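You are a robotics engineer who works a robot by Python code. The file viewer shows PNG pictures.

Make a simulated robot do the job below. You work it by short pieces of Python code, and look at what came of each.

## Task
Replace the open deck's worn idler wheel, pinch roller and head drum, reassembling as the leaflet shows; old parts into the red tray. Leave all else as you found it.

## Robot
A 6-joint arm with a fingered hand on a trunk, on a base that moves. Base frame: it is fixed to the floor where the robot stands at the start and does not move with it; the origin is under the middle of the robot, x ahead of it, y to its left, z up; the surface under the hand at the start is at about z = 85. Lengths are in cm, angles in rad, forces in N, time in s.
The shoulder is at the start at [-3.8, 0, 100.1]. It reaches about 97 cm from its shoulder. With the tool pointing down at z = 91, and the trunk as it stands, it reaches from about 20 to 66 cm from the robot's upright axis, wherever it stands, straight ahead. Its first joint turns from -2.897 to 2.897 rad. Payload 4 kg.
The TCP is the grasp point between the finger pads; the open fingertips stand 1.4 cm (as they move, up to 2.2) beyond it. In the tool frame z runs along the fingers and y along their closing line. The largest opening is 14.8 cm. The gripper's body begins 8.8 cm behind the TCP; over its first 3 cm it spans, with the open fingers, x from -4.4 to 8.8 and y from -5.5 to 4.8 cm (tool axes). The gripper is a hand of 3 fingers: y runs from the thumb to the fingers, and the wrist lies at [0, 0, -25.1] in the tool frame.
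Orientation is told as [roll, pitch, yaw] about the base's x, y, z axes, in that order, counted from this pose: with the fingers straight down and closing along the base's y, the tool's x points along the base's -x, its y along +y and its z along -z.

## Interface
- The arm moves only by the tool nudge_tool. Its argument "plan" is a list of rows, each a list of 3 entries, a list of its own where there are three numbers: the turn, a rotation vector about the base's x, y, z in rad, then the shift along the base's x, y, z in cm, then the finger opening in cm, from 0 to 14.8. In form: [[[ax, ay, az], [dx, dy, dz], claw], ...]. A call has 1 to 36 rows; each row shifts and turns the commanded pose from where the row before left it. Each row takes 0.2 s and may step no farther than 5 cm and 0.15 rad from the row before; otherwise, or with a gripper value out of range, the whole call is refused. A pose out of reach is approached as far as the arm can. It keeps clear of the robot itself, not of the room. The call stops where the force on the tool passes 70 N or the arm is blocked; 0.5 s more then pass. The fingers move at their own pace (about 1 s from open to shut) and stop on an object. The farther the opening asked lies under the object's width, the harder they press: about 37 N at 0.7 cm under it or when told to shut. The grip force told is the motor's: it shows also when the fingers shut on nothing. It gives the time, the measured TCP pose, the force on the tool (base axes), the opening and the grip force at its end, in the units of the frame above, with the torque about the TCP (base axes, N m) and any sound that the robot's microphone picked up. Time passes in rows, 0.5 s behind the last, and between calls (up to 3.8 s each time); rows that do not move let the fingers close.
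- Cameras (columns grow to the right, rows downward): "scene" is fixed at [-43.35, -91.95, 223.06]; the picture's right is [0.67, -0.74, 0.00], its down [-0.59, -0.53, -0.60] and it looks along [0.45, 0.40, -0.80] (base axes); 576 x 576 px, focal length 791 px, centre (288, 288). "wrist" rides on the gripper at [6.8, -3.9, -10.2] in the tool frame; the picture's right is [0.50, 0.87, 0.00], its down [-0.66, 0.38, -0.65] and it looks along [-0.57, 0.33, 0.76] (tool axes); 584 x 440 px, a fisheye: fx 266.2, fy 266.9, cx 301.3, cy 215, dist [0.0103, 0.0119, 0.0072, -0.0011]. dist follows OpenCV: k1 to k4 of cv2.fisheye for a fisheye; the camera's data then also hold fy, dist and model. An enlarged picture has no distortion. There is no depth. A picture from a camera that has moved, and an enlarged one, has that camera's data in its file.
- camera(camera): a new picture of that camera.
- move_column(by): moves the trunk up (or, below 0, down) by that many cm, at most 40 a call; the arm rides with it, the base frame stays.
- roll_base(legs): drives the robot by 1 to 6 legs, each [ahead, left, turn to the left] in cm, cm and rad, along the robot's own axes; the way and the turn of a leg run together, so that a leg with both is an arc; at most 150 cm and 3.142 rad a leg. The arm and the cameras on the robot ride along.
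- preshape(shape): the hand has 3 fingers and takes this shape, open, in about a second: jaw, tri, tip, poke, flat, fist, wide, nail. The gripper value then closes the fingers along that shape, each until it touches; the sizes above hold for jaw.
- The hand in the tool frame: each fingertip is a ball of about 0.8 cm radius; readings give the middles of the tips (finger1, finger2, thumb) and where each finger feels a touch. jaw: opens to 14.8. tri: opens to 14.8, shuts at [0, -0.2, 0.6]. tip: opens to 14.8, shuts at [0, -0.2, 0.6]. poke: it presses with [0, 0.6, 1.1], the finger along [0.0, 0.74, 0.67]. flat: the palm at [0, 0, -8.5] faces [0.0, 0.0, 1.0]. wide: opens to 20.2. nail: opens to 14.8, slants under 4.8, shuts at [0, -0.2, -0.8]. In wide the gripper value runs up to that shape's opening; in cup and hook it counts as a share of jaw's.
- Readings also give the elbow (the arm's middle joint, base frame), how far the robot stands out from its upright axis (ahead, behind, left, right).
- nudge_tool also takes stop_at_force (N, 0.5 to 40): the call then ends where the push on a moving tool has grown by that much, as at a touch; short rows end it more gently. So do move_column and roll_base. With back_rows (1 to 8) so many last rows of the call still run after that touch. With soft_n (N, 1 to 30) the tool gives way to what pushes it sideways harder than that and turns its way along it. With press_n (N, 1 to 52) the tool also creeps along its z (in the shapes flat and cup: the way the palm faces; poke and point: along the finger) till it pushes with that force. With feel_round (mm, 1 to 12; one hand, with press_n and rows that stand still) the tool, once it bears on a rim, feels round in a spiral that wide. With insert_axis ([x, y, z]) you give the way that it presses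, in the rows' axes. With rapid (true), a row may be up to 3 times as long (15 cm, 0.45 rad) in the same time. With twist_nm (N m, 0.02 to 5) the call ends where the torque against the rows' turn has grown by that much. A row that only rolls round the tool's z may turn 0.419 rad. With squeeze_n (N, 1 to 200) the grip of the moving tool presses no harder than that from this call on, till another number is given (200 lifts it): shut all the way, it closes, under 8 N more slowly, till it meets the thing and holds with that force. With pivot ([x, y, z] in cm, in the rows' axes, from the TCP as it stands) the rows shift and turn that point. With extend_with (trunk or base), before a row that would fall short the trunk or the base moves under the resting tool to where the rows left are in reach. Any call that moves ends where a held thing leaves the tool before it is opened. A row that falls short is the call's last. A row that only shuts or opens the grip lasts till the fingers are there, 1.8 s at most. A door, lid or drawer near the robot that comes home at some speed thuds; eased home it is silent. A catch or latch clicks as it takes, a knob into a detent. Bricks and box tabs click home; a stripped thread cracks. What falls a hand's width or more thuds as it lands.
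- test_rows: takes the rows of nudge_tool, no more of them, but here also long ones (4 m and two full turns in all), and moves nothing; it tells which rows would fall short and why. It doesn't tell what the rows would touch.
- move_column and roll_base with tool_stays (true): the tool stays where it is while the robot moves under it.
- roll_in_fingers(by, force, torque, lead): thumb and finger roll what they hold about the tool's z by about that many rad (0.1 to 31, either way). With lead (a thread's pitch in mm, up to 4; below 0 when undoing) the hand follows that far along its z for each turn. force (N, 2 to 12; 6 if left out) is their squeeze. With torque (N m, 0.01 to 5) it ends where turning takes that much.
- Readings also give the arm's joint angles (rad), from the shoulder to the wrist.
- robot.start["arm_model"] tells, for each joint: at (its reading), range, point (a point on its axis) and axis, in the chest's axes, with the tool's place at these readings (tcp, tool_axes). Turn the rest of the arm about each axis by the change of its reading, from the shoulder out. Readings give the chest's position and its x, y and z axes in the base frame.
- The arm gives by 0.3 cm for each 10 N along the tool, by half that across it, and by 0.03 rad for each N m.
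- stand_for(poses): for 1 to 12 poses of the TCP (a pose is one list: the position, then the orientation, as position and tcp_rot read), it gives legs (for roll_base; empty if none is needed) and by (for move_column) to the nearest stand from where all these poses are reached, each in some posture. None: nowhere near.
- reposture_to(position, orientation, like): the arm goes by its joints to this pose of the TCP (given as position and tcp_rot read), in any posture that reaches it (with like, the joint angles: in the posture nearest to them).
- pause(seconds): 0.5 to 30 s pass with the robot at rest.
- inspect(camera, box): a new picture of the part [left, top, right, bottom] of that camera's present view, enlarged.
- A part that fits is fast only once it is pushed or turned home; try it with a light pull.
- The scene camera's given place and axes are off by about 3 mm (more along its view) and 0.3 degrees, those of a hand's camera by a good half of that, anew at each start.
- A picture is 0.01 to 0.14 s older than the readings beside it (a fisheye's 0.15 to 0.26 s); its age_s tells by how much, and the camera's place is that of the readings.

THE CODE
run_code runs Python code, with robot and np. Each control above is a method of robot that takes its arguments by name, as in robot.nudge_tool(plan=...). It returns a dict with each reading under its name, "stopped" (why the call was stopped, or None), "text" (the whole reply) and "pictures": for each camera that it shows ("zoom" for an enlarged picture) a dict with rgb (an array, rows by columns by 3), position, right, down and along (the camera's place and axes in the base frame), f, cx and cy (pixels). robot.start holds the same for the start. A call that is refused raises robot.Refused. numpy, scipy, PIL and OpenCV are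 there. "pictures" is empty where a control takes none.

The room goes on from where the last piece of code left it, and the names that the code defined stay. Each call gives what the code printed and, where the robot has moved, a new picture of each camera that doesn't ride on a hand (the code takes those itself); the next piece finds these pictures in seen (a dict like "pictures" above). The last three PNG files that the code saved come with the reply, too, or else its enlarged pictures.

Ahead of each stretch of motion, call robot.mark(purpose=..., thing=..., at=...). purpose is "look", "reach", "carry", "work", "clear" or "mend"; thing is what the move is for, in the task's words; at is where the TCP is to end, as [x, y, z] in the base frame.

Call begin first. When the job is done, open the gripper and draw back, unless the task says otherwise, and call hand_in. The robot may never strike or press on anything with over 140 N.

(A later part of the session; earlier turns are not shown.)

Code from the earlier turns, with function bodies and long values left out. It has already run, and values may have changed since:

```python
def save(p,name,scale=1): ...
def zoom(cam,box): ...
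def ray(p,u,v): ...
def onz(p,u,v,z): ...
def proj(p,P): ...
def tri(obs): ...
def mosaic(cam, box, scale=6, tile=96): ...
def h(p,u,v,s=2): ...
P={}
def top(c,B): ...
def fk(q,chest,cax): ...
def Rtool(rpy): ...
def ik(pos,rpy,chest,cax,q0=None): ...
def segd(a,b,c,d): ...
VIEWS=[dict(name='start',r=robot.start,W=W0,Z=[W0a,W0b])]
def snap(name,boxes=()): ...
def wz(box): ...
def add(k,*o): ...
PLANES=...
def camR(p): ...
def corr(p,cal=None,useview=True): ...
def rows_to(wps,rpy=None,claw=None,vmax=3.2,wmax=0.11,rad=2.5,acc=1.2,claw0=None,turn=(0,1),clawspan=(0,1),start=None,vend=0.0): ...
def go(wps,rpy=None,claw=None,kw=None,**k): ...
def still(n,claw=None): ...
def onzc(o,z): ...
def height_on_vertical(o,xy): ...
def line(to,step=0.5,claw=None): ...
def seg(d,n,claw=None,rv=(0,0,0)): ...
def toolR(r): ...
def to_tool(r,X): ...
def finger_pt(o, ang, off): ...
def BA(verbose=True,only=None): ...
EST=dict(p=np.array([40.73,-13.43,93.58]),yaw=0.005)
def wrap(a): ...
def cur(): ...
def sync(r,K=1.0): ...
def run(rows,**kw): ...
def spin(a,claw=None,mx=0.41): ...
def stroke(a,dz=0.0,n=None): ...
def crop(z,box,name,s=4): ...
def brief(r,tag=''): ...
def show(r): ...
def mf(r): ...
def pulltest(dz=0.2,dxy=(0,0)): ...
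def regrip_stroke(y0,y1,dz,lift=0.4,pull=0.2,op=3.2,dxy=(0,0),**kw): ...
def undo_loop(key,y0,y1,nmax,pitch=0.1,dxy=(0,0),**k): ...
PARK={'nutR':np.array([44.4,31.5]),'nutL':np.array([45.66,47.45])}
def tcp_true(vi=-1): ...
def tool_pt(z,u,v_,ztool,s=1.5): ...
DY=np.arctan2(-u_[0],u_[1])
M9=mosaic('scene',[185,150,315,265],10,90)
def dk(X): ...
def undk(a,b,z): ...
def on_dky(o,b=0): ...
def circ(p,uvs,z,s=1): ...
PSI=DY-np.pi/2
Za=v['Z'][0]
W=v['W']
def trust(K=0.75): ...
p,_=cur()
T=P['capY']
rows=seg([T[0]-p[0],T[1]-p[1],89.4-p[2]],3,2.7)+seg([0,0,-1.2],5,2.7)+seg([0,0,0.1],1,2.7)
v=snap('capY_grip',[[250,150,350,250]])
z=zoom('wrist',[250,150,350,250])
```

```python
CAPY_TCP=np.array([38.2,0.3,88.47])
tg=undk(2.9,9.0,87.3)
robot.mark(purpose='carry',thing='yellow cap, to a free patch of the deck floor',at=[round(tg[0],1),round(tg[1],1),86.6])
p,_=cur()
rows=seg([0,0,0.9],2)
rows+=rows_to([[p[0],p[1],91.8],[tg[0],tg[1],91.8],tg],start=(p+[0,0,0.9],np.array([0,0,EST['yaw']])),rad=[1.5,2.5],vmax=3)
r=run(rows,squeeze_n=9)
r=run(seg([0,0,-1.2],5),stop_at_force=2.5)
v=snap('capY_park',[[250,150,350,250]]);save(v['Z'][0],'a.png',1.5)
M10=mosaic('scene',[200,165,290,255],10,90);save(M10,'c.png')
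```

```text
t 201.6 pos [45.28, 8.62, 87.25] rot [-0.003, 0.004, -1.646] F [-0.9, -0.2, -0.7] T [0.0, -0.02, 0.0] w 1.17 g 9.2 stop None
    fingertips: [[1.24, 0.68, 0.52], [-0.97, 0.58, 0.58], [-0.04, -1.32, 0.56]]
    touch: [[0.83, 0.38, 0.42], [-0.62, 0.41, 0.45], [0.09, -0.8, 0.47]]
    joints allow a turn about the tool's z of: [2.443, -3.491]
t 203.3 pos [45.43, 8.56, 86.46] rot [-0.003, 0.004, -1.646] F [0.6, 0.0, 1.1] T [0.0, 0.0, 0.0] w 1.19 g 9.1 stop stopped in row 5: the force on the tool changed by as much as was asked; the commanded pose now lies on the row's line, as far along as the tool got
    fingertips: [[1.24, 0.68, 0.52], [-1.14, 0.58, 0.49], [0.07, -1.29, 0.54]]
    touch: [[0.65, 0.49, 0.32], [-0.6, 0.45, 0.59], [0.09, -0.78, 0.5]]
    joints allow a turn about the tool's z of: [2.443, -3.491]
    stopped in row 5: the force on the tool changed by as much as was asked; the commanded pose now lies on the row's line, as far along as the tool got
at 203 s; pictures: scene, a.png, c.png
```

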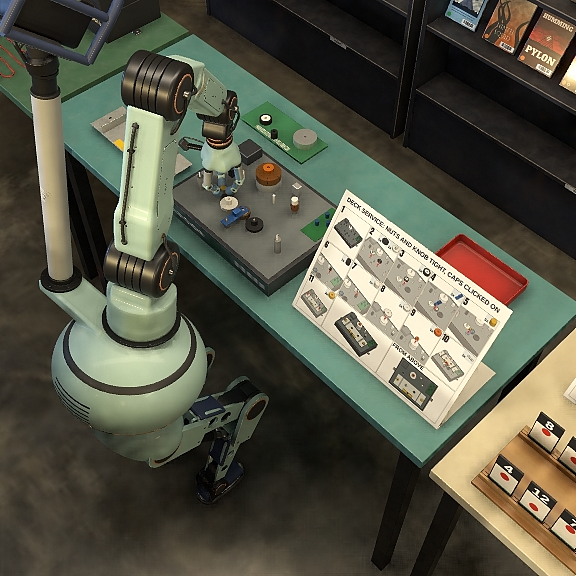

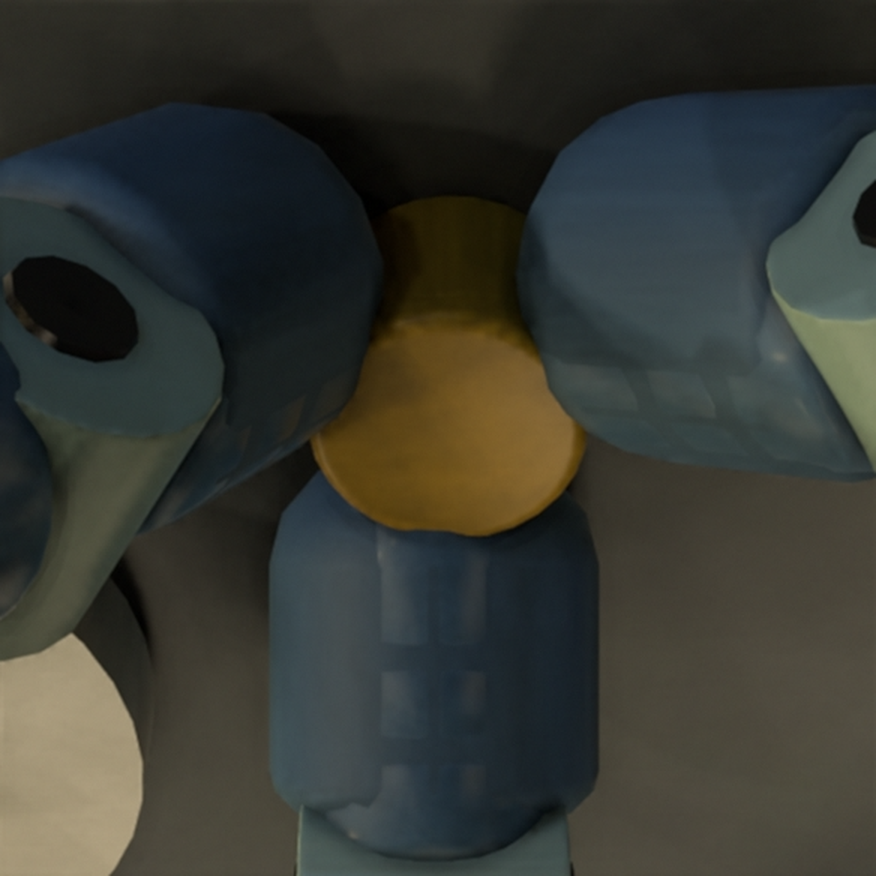

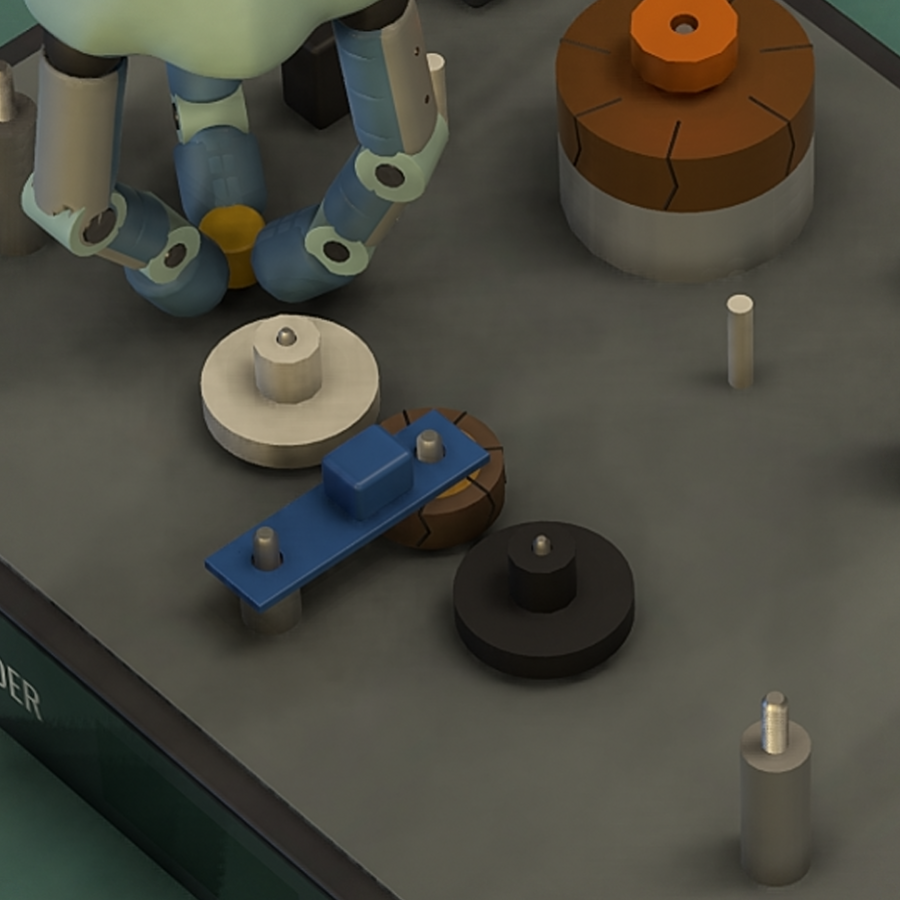

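```python
PARK['capY_tcp']=EST['p'].copy()
robot.mark(purpose='clear',thing='yellow cap',at=[45.4,8.6,90])
run(still(1,2.1))
tg=undk(-0.5,0,90.6)
robot.mark(purpose='reach',thing='blue idler arm',at=[round(tg[0],1),round(tg[1],1),88.55])
p,_=cur()
r=go([[p[0],p[1],91.8],[tg[0],tg[1],91.8],tg],[0,0,PSI],rad=[2.5,1.5],vmax=3)
v=snap('arm_hover',[[220,110,380,270],[360,0,560,200]]);save(v['W'],'a.png',2);save(v['Z'][0],'b.png',2);save(v['Z'][1],'c.png',2)
```

```text
t 204.3 pos [45.43, 8.57, 86.47] rot [-0.003, 0.004, -1.646] F [-0.9, 0.6, 1.0] T [0.0, -0.01, -0.02] w 1.94 g 0.1 stop None
    mean force: [0.33, 0.01, 1.2]
    fingertips: [[1.55, 0.96, 0.59], [-1.34, 0.8, 0.62], [0.03, -1.76, 0.59]]
    touch: [[1.46, 0.72, 1.44], -, [-0.26, -1.74, 1.57]]
    joints allow a turn about the tool's z of: [2.443, -3.491]
t 206.3 pos [41.08, 0.17, 90.43] rot [0.0, 0.004, -1.653] F [-0.5, 0.3, 0.5] T [-0.01, -0.01, 0.01] w 2.25 g 0.0 stop None
    fingertips: [[1.62, 0.85, 0.57], [-1.59, 0.92, 0.54], [0.04, -1.91, 0.58]]
    joints allow a turn about the tool's z of: [2.618, -3.142]
at 206 s; pictures: scene, a.png, b.png, c.png
```

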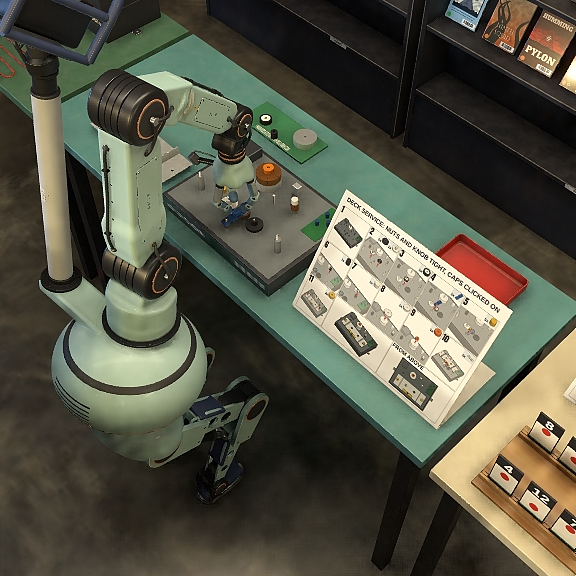

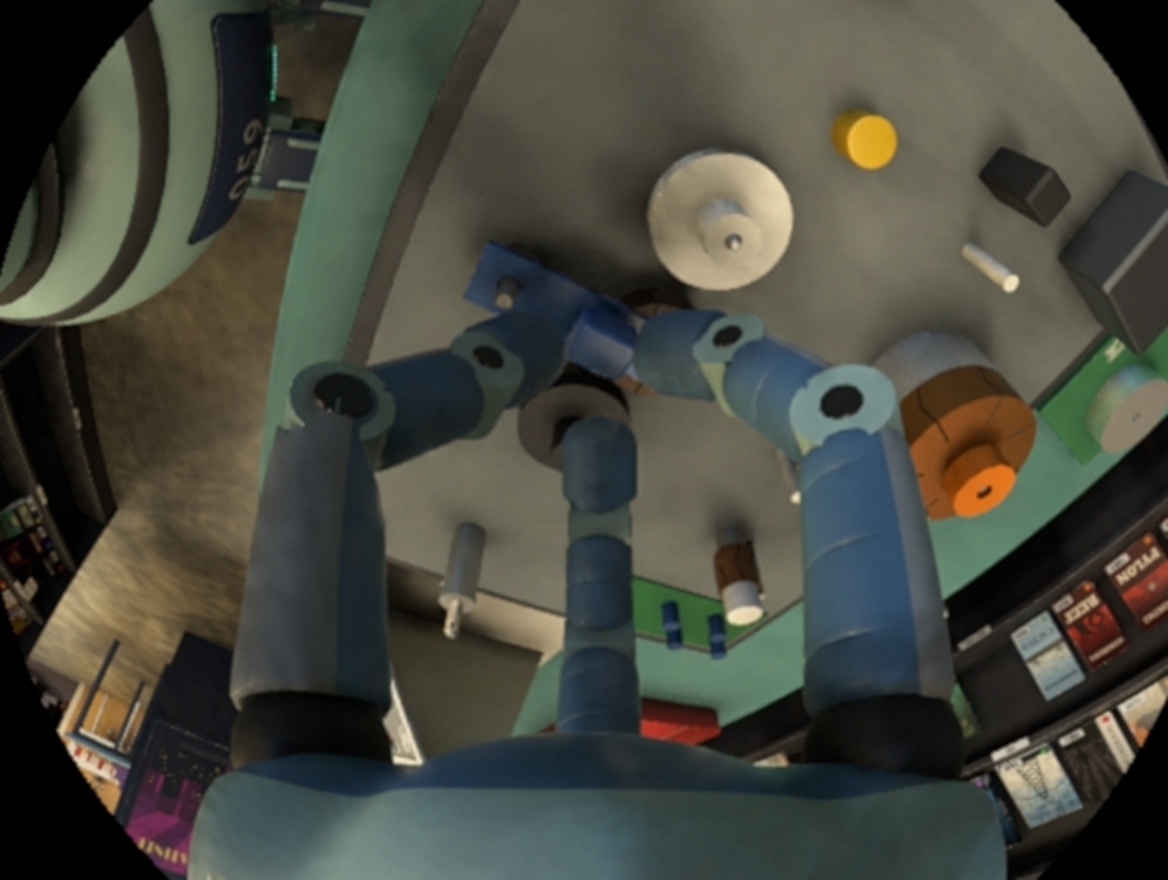

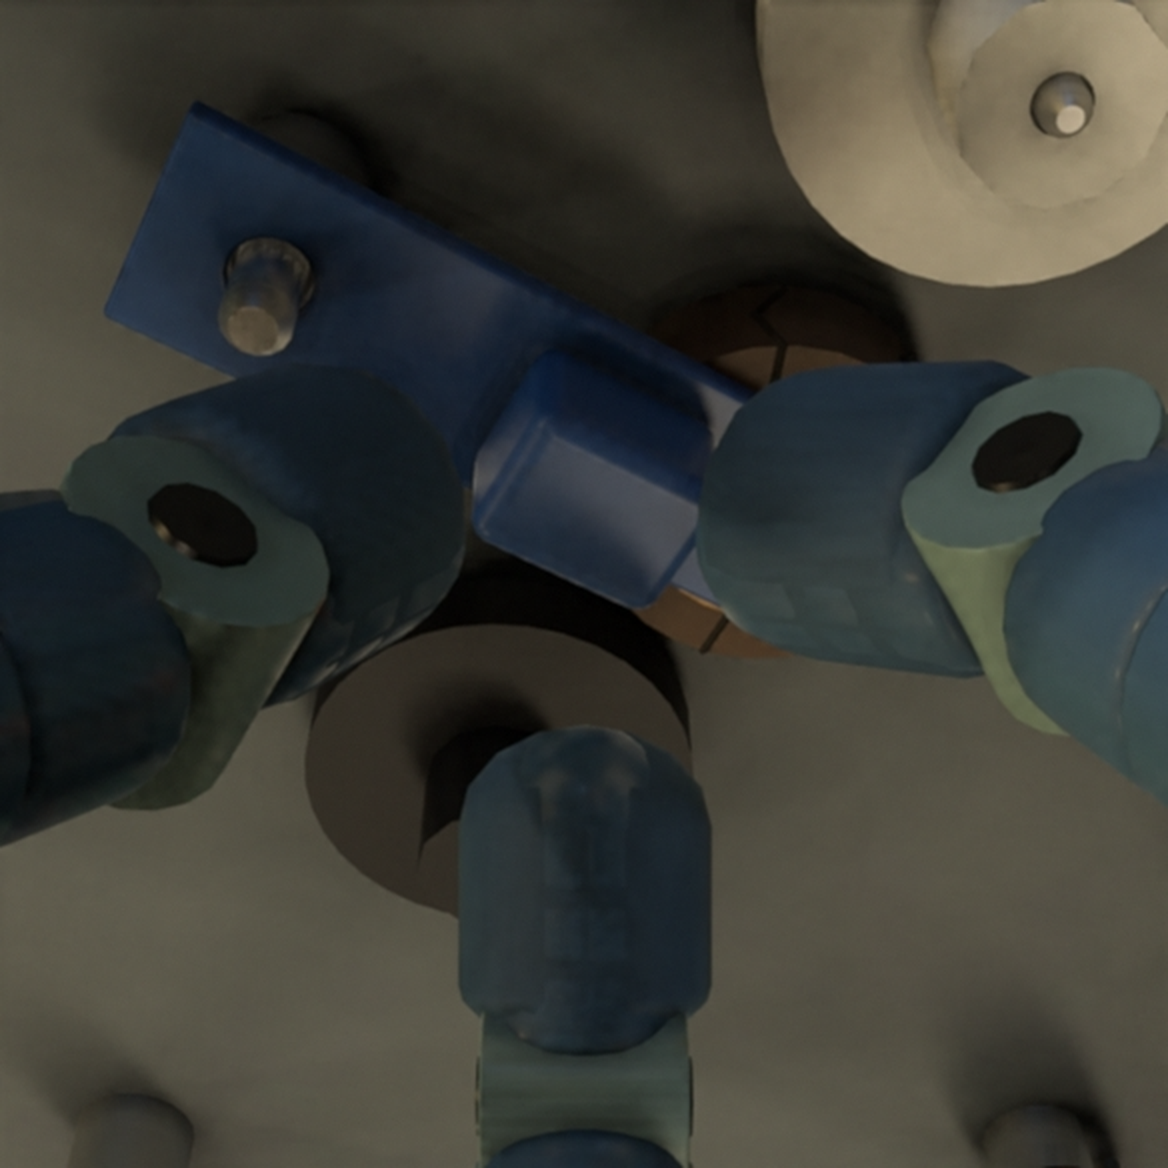

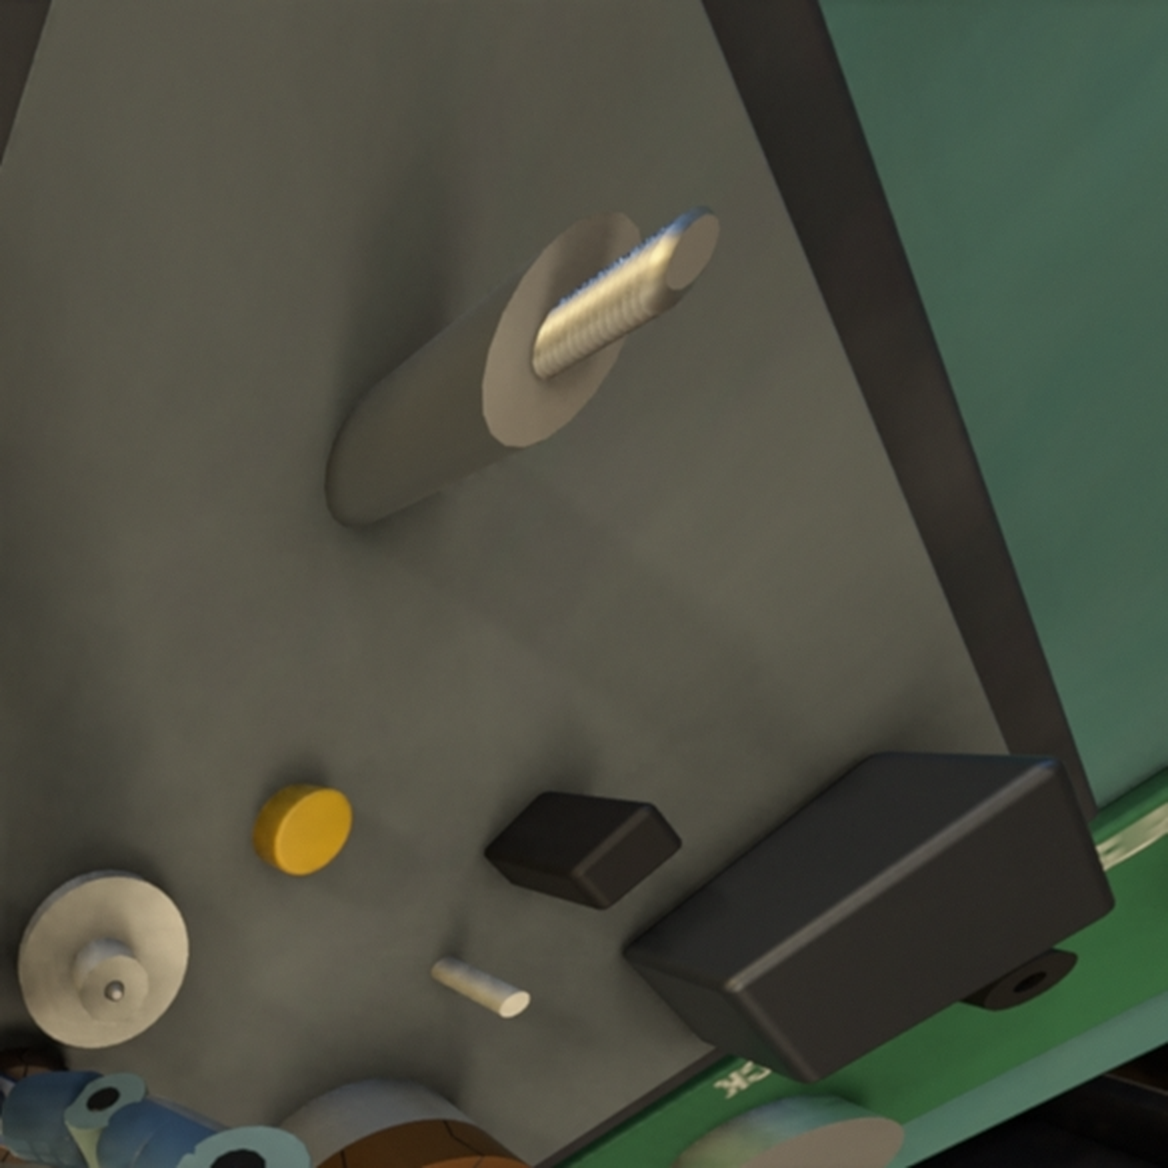

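```python
Za,Zb=v['Z'];W=v['W']
add('frontpin',(M10,265,533),h(Za,253,332));add('spW',h(Za,1069,118));add('nutL',h(Zb,692,252));add('pinL',h(Zb,514,1004));add('knob',h(W,984,492));add('capW',h(W,744,615));add('nutR',h(W,451,636));add('newroller',h(Zb,1030,980))
add('arm_c1',(M10,205,562),h(Za,195,106));add('arm_c2',(M10,259,606),h(Za,105,315));PLANES.append(['arm_c1','arm_c2'])
BA(only=['frontpin','arm_c1','arm_c2','spW','newroller'])
print(dk(P['frontpin']),dk(P['arm_c1']),dk(P['arm_c2']))
for uv in [(540,424),(475,522),(645,606)]: print('block',dk(onzc(h(Za,*uv),88.25)))
PARK['capY']=onzc(h(Zb,309,831),86.4);print(PARK)
print(tcp_true(),dk(tcp_true()),EST);trust()
p,_=cur();T=undk(-0.52,0,0)
rows=seg([T[0]-p[0],T[1]-p[1],89.3-p[2]],3)+seg([0,0,-1.1],5)+seg([0,0,0.08],1)
r=run(rows,stop_at_force=2.5,back_rows=1)
z=zoom('wrist',[220,110,380,270]);save(z,'a.png',2)
```

```text
newroller [71.38 16.07 82.85] sd [0.12 0.1  0.13] res [0.02 0.01 0.01 0.2  0.01]
spW [43.09  4.4  87.96] sd [0.05 0.04 0.1 ] res [0.02 0.05 0.  ]
frontpin [38.26  0.27 87.94] sd [0.04 0.05 0.11] res [0.02 0.  ]
arm_c1 [37.28  1.37 86.97] sd [0.04 0.05 0.11] res [0.04 0.  ]
arm_c2 [37.12 -0.62 86.98] sd [0.04 0.05 0.11] res [0.05 0.01]
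s [ 0.01 -0.18 -0.48] [-0.6   1.72 -3.32] w [ 0.09 -0.08 -0.07] [-1.13  1.74  1.41] sd [0.03 0.07 0.08] [1.2  1.44 1.58] cost 75.4
5 nutR_jaw [ 0.    0.05 -0.01] [0.57 0.44 0.74]
6 nutR_grip [-0.09 -0.02 -0.03] [ 0.75 -0.13  0.13]
7 nutR_s1 [ 0.01  0.07 -0.07] [ 0.86 -0.45 -3.37]
9 nutL_hover [-0.09 -0.06  0.12] [-0.63 -0.58 -0.07]
12 plate_hover [0.02 0.01 0.06] [ 1.01  0.49 -1.28]
15 plate_settle [ 0.07  0.01 -0.05] [-0.01  0.1  -0.72]
19 capY_hover [-0.02  0.06  0.09] [-0.   -2.26  2.06]
23 arm_hover [ 0.1  -0.05  0.05] [ 0.05 -1.32 -2.33]
[-3.5   0.01 87.94] [-4.56  1.03 86.97] [-4.57 -0.97 86.98]
block [-1.23  0.57 88.25]
block [-1.25 -0.5  88.25]
block [ 0.41 -0.54 88.25]
{'nutR': array([44.5 , 31.45]), 'nutL': array([45.8 , 47.35]), 'capY_tcp': array([45.43,  8.56, 86.46]), 'capY': array([45.44,  8.82, 86.4 ])}
[41.18  0.12 90.48] [-0.58  0.1  90.48] {'p': array([41.18,  0.08, 90.53]), 'yaw': np.float64(-1.6524427913400817)}
t 208.3 pos [41.19, 0.05, 88.32] rot [-0.001, 0.002, -1.653] F [-0.9, 0.7, 1.0] T [-0.03, 0.02, -0.01] w 2.25 g 0.0 stop None
    fingertips: [[1.62, 0.85, 0.57], [-1.59, 0.92, 0.54], [0.04, -1.91, 0.58]]
    joints allow a turn about the tool's z of: [2.618, -3.142]
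at 208 s; pictures: scene, a.png
```

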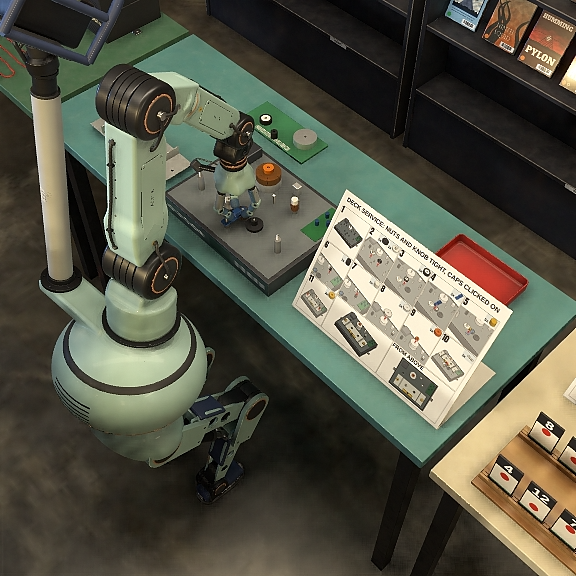

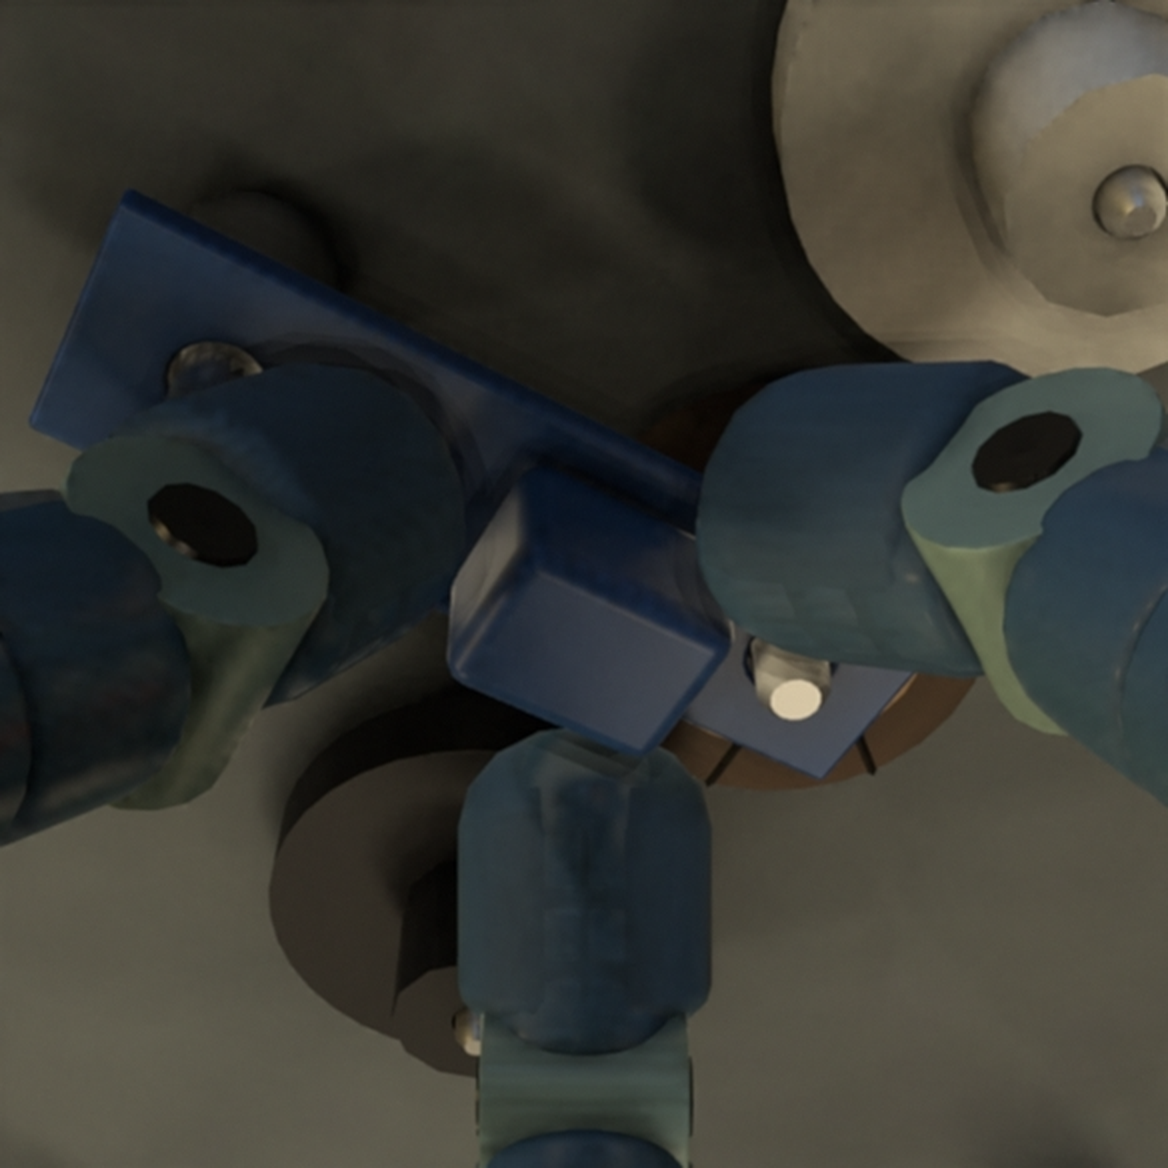

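```python
r=run(seg([0,0,0.07],1)+still(3,0),squeeze_n=8)
v=snap('arm_grip',[[220,110,380,270]]);save(v['Z'][0],'a.png',2);ARM_TCP=EST['p'].copy()
robot.mark(purpose='carry',thing='blue idler arm, off its pins to the deck floor',at=[43.9,-9.2,86.9])
r=run(seg([0,0,0.6],2,0)+seg([0,0,1.2],3,0),stop_at_force=6)
v=snap('arm_lift',[[220,110,380,270]]);save(v['Z'][0],'b.png',2)
M11=mosaic('scene',[200,165,290,255],10,90);save(M11,'c.png')
```

```text
t 209.6 pos [41.21, -0.05, 88.51] rot [0.0, 0.004, -1.653] F [-0.5, -0.7, -1.1] T [-0.03, 0.0, 0.0] w 1.58 g 7.7 stop None
    mean force: [0.1, 0.01, -0.07]
    fingertips: [[1.22, 0.74, 0.61], [-1.3, 0.74, 0.51], [0.0, -1.43, 0.51]]
    touch: [[0.67, 0.7, 0.54], [-0.64, 0.68, 0.48], [-0.02, -0.86, 0.45]]
    joints allow a turn about the tool's z of: [2.618, -3.142]
t 211.0 pos [41.29, -0.11, 90.14] rot [0.0, 0.004, -1.653] F [0.0, 1.3, 0.3] T [0.02, 0.01, 0.01] w 1.58 g 7.8 stop None
    fingertips: [[1.22, 0.74, 0.61], [-1.3, 0.74, 0.51], [0.0, -1.43, 0.51]]
    touch: [[0.74, 0.66, 0.54], [-0.72, 0.7, 0.41], [-0.01, -0.86, 0.56]]
    joints allow a turn about the tool's z of: [2.618, -3.142]
at 211 s; pictures: scene, a.png, b.png, c.png
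```

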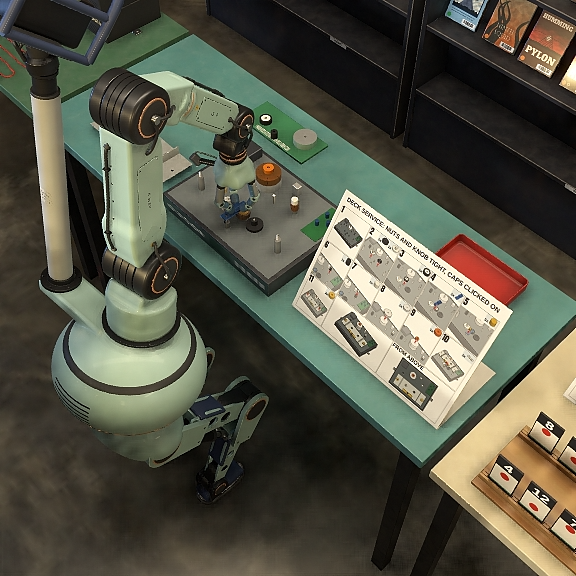

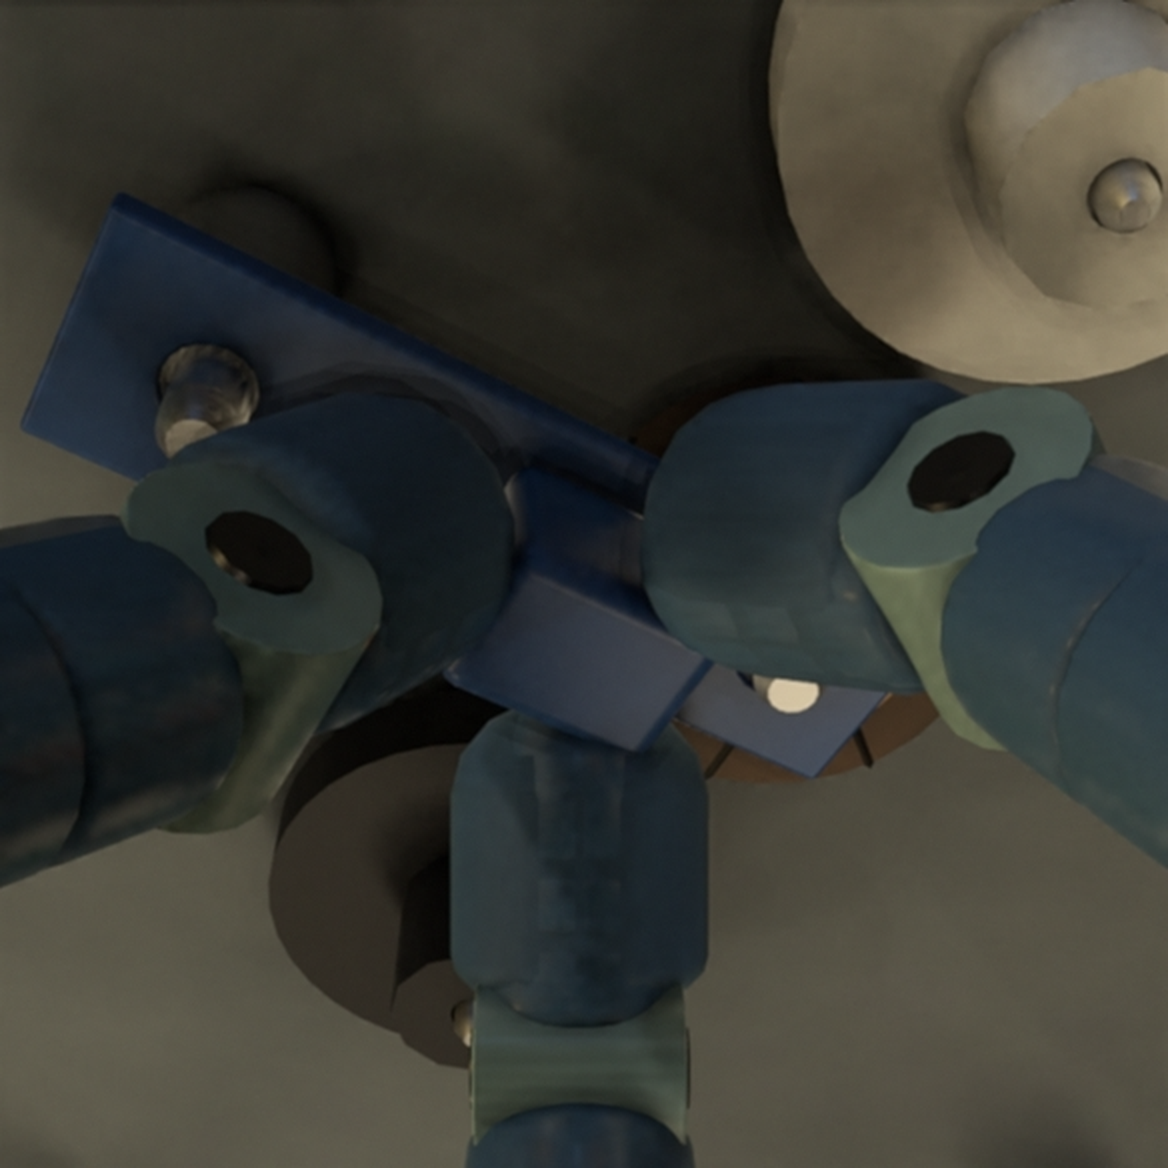

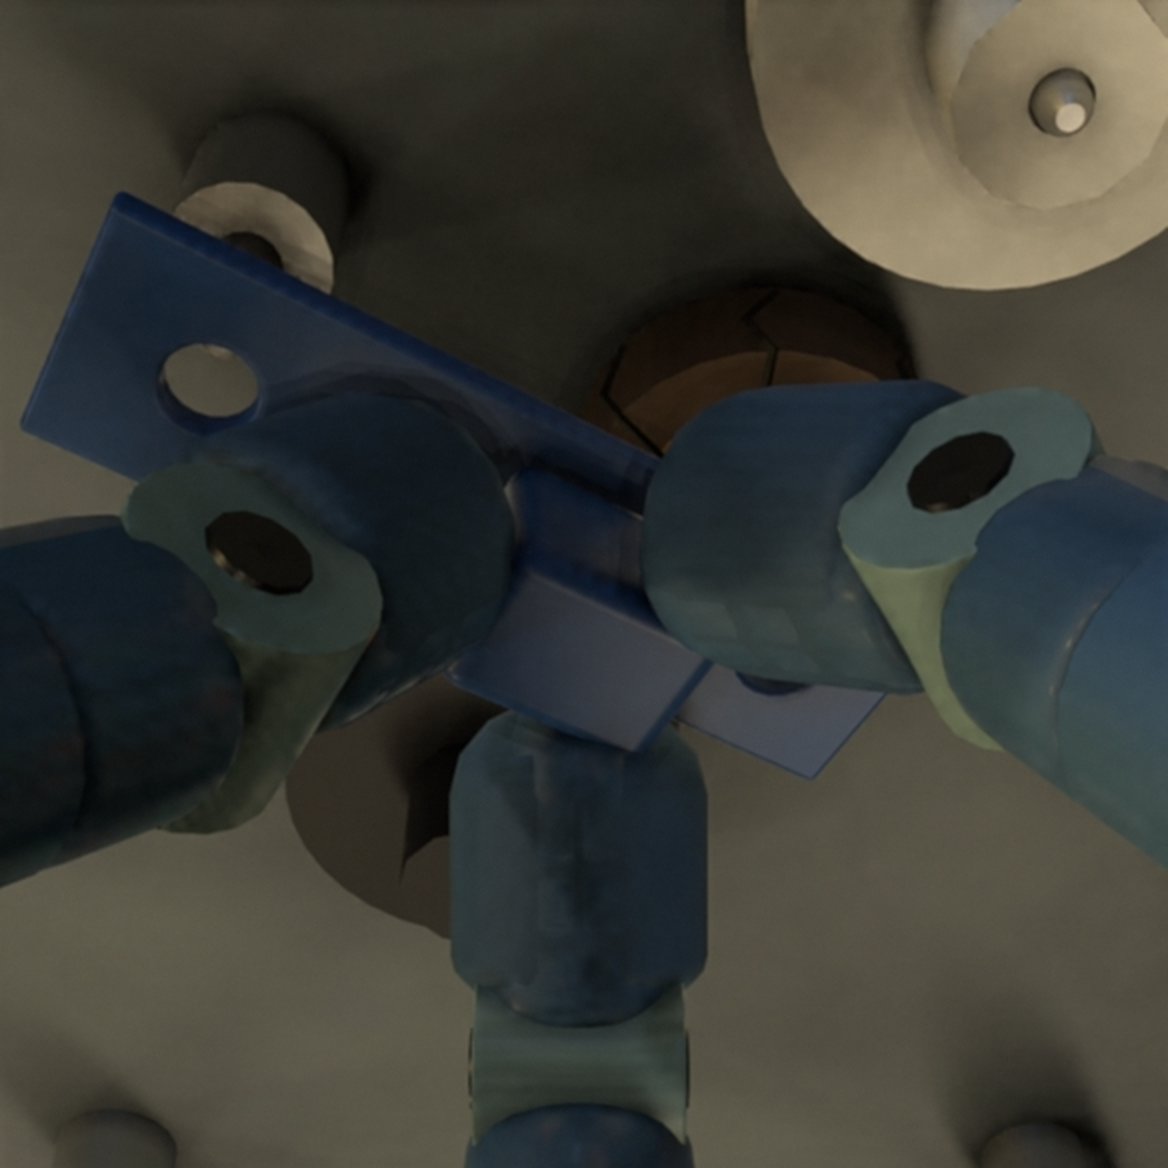

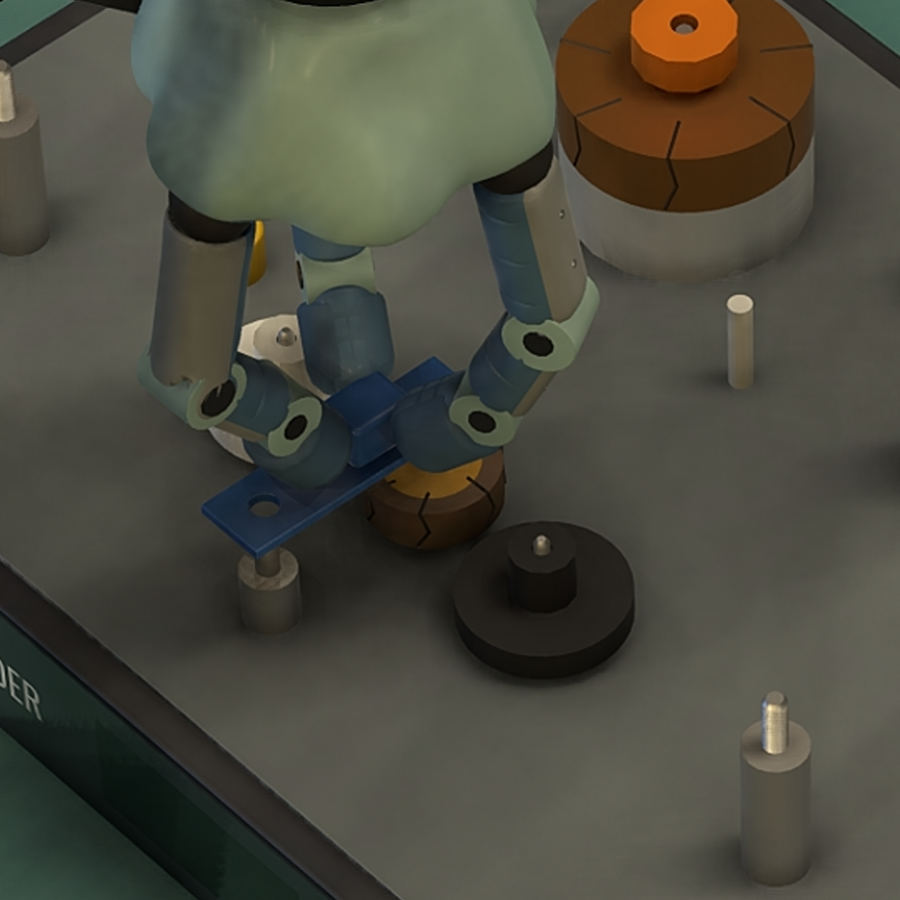

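```python
ARM_REF=dict(grip=VIEWS[-2],lift=VIEWS[-1],M=M11)
add('idlerpin',h(VIEWS[-2]['Z'][0],793,693));add('spW',h(VIEWS[-2]['Z'][0],1133,212));add('frontpin',h(VIEWS[-2]['Z'][0],190,440));add('spW',h(VIEWS[-1]['Z'][0],1069,117))
tg=undk(2.9,-9.0,87.6);p,_=cur()
r=go([[p[0],p[1],91.6],[tg[0],tg[1],91.6],tg],rad=[1.2,2.0],vmax=3)
r=run(seg([0,0,-1.2],5),stop_at_force=2.5);PARK['arm_tcp']=EST['p'].copy()
robot.mark(purpose='clear',thing='blue idler arm',at=[43.9,-9.2,90])
r=run(still(1,2.2))
v=snap('arm_park',[[220,110,380,270]]);save(v['Z'][0],'b.png',2)
M12=mosaic('scene',[200,165,290,255],10,90);save(M12,'c.png')
```

```text
t 213.1 pos [44.07, -9.31, 87.72] rot [0.0, 0.004, -1.653] F [0.7, 0.7, -0.1] T [0.01, 0.0, -0.02] w 1.62 g 7.8 stop None
    fingertips: [[1.17, 0.63, 0.54], [-1.3, 0.74, 0.51], [0.05, -1.41, 0.54]]
    touch: [[0.7, 0.79, 0.54], [-0.72, 0.7, 0.46], [0.0, -0.96, 0.48]]
    joints allow a turn about the tool's z of: [3.142, -2.793]
t 214.8 pos [44.02, -9.32, 86.78] rot [0.0, 0.004, -1.653] F [0.0, -0.3, 1.4] T [-0.01, -0.04, 0.01] w 1.7 g 8.1 stop stopped in row 5: the force on the tool changed by as much as was asked; the commanded pose now lies on the row's line, as far along as the tool got
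    fingertips: [[1.17, 0.63, 0.54], [-1.3, 0.74, 0.51], [0.05, -1.41, 0.54]]
    touch: [[0.75, 0.73, 0.5], [-0.66, 0.69, 0.42], [0.04, -0.73, 0.48]]
    joints allow a turn about the tool's z of: [3.142, -2.793]
    stopped in row 5: the force on the tool changed by as much as was asked; the commanded pose now lies on the row's line, as far along as the tool got
t 215.6 pos [44.02, -9.32, 86.76] rot [0.0, 0.004, -1.653] F [0.0, 0.0, -0.3] T [0.02, 0.01, 0.0] w 2.13 g 0.1 stop None
    mean force: [-0.16, 0.16, 0.9]
    fingertips: [[1.5, 0.72, 0.54], [-1.51, 0.89, 0.53], [0.03, -1.55, 0.53]]
    joints allow a turn about the tool's z of: [3.142, -2.793]
at 216 s; pictures: scene, b.png, c.png
```

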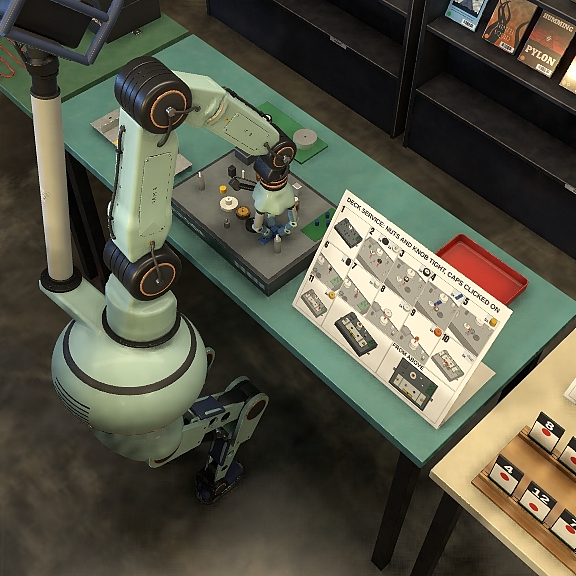

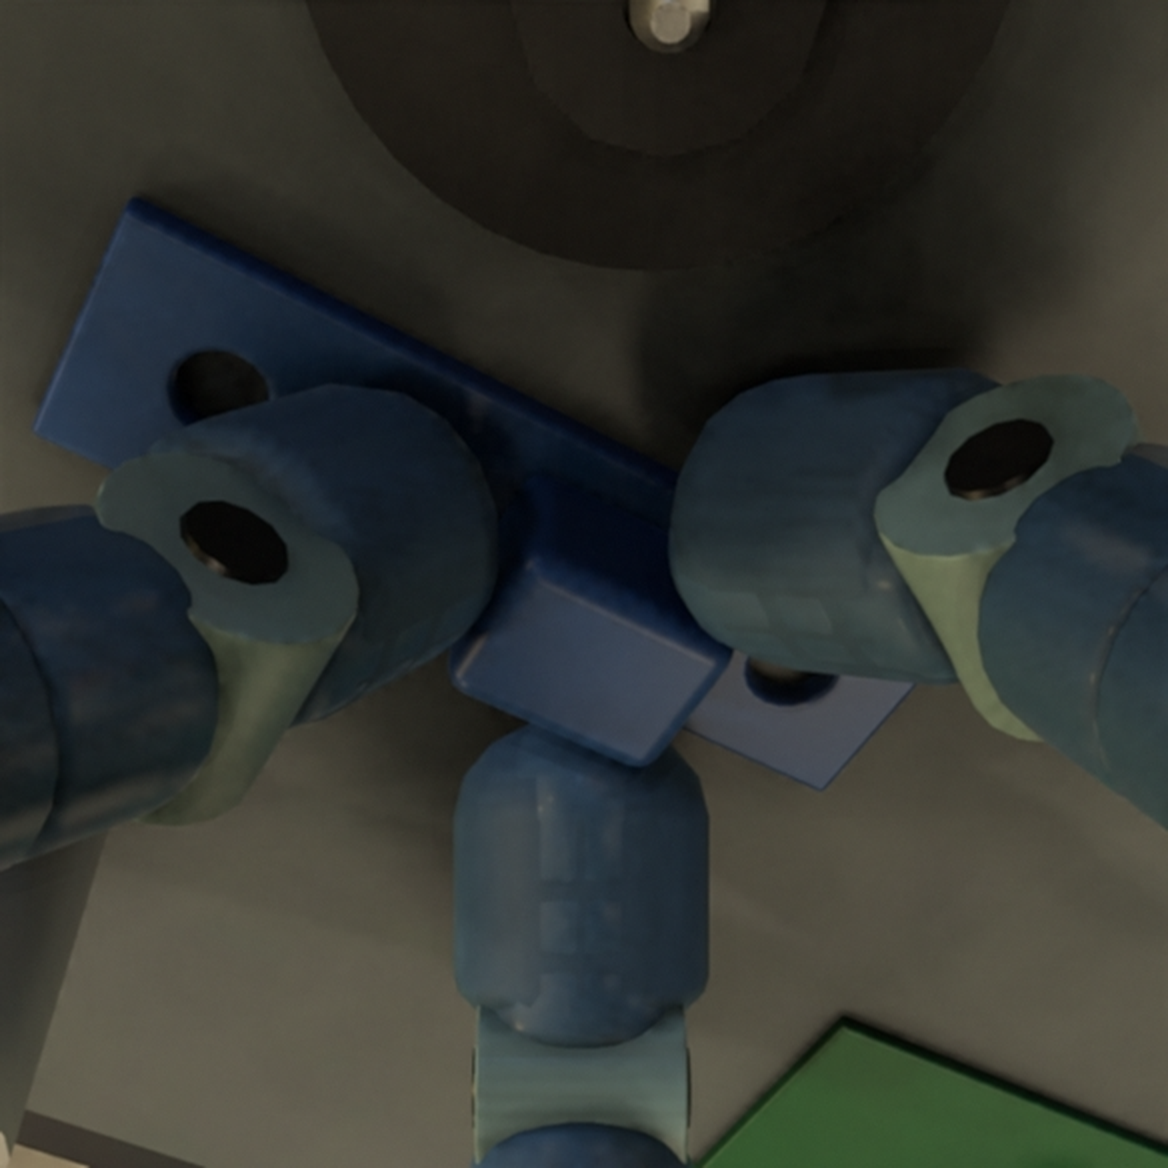

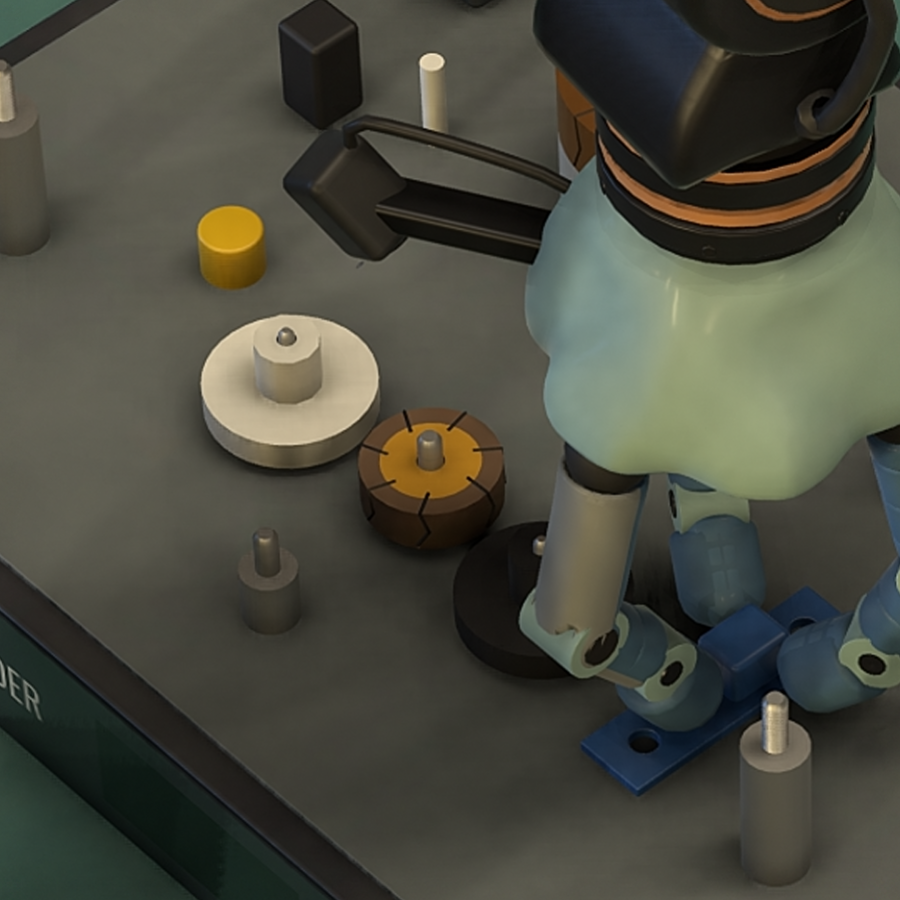

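```python
ARM_REF['park']=v
tg=undk(1.9,0,89.6)
robot.mark(purpose='reach',thing='worn idler wheel',at=[43.25,-0.14,86.85])
p,_=cur()
rows=seg([0,0,0.8],1)+seg([0,0,1.2],1)
rows+=rows_to([[p[0],p[1],91.5],[tg[0],tg[1],91.5],tg],[0,0,PSI],4.5,start=(p+[0,0,2],np.array([0,0,EST['yaw']])),rad=[2,1.5],vmax=3,clawspan=(0,0.6))
r=run(rows)
v=snap('idler_hover',[[220,110,380,270],[360,0,560,200]]);save(v['W'],'a.png',2);save(v['Z'][0],'b.png',2);save(v['Z'][1],'c.png',2)
```

```text
t 217.7 pos [43.55, 0.0, 89.55] rot [0.0, 0.002, -1.653] F [-0.6, 0.3, -0.1] T [-0.03, 0.0, -0.01] w 4.43 g 0.1 stop None
    fingertips: [[2.6, 1.52, 0.59], [-2.63, 1.53, 0.66], [-0.01, -3.02, 0.57]]
    joints allow a turn about the tool's z of: [2.793, -3.142]
at 218 s; pictures: scene, a.png, b.png, c.png
```

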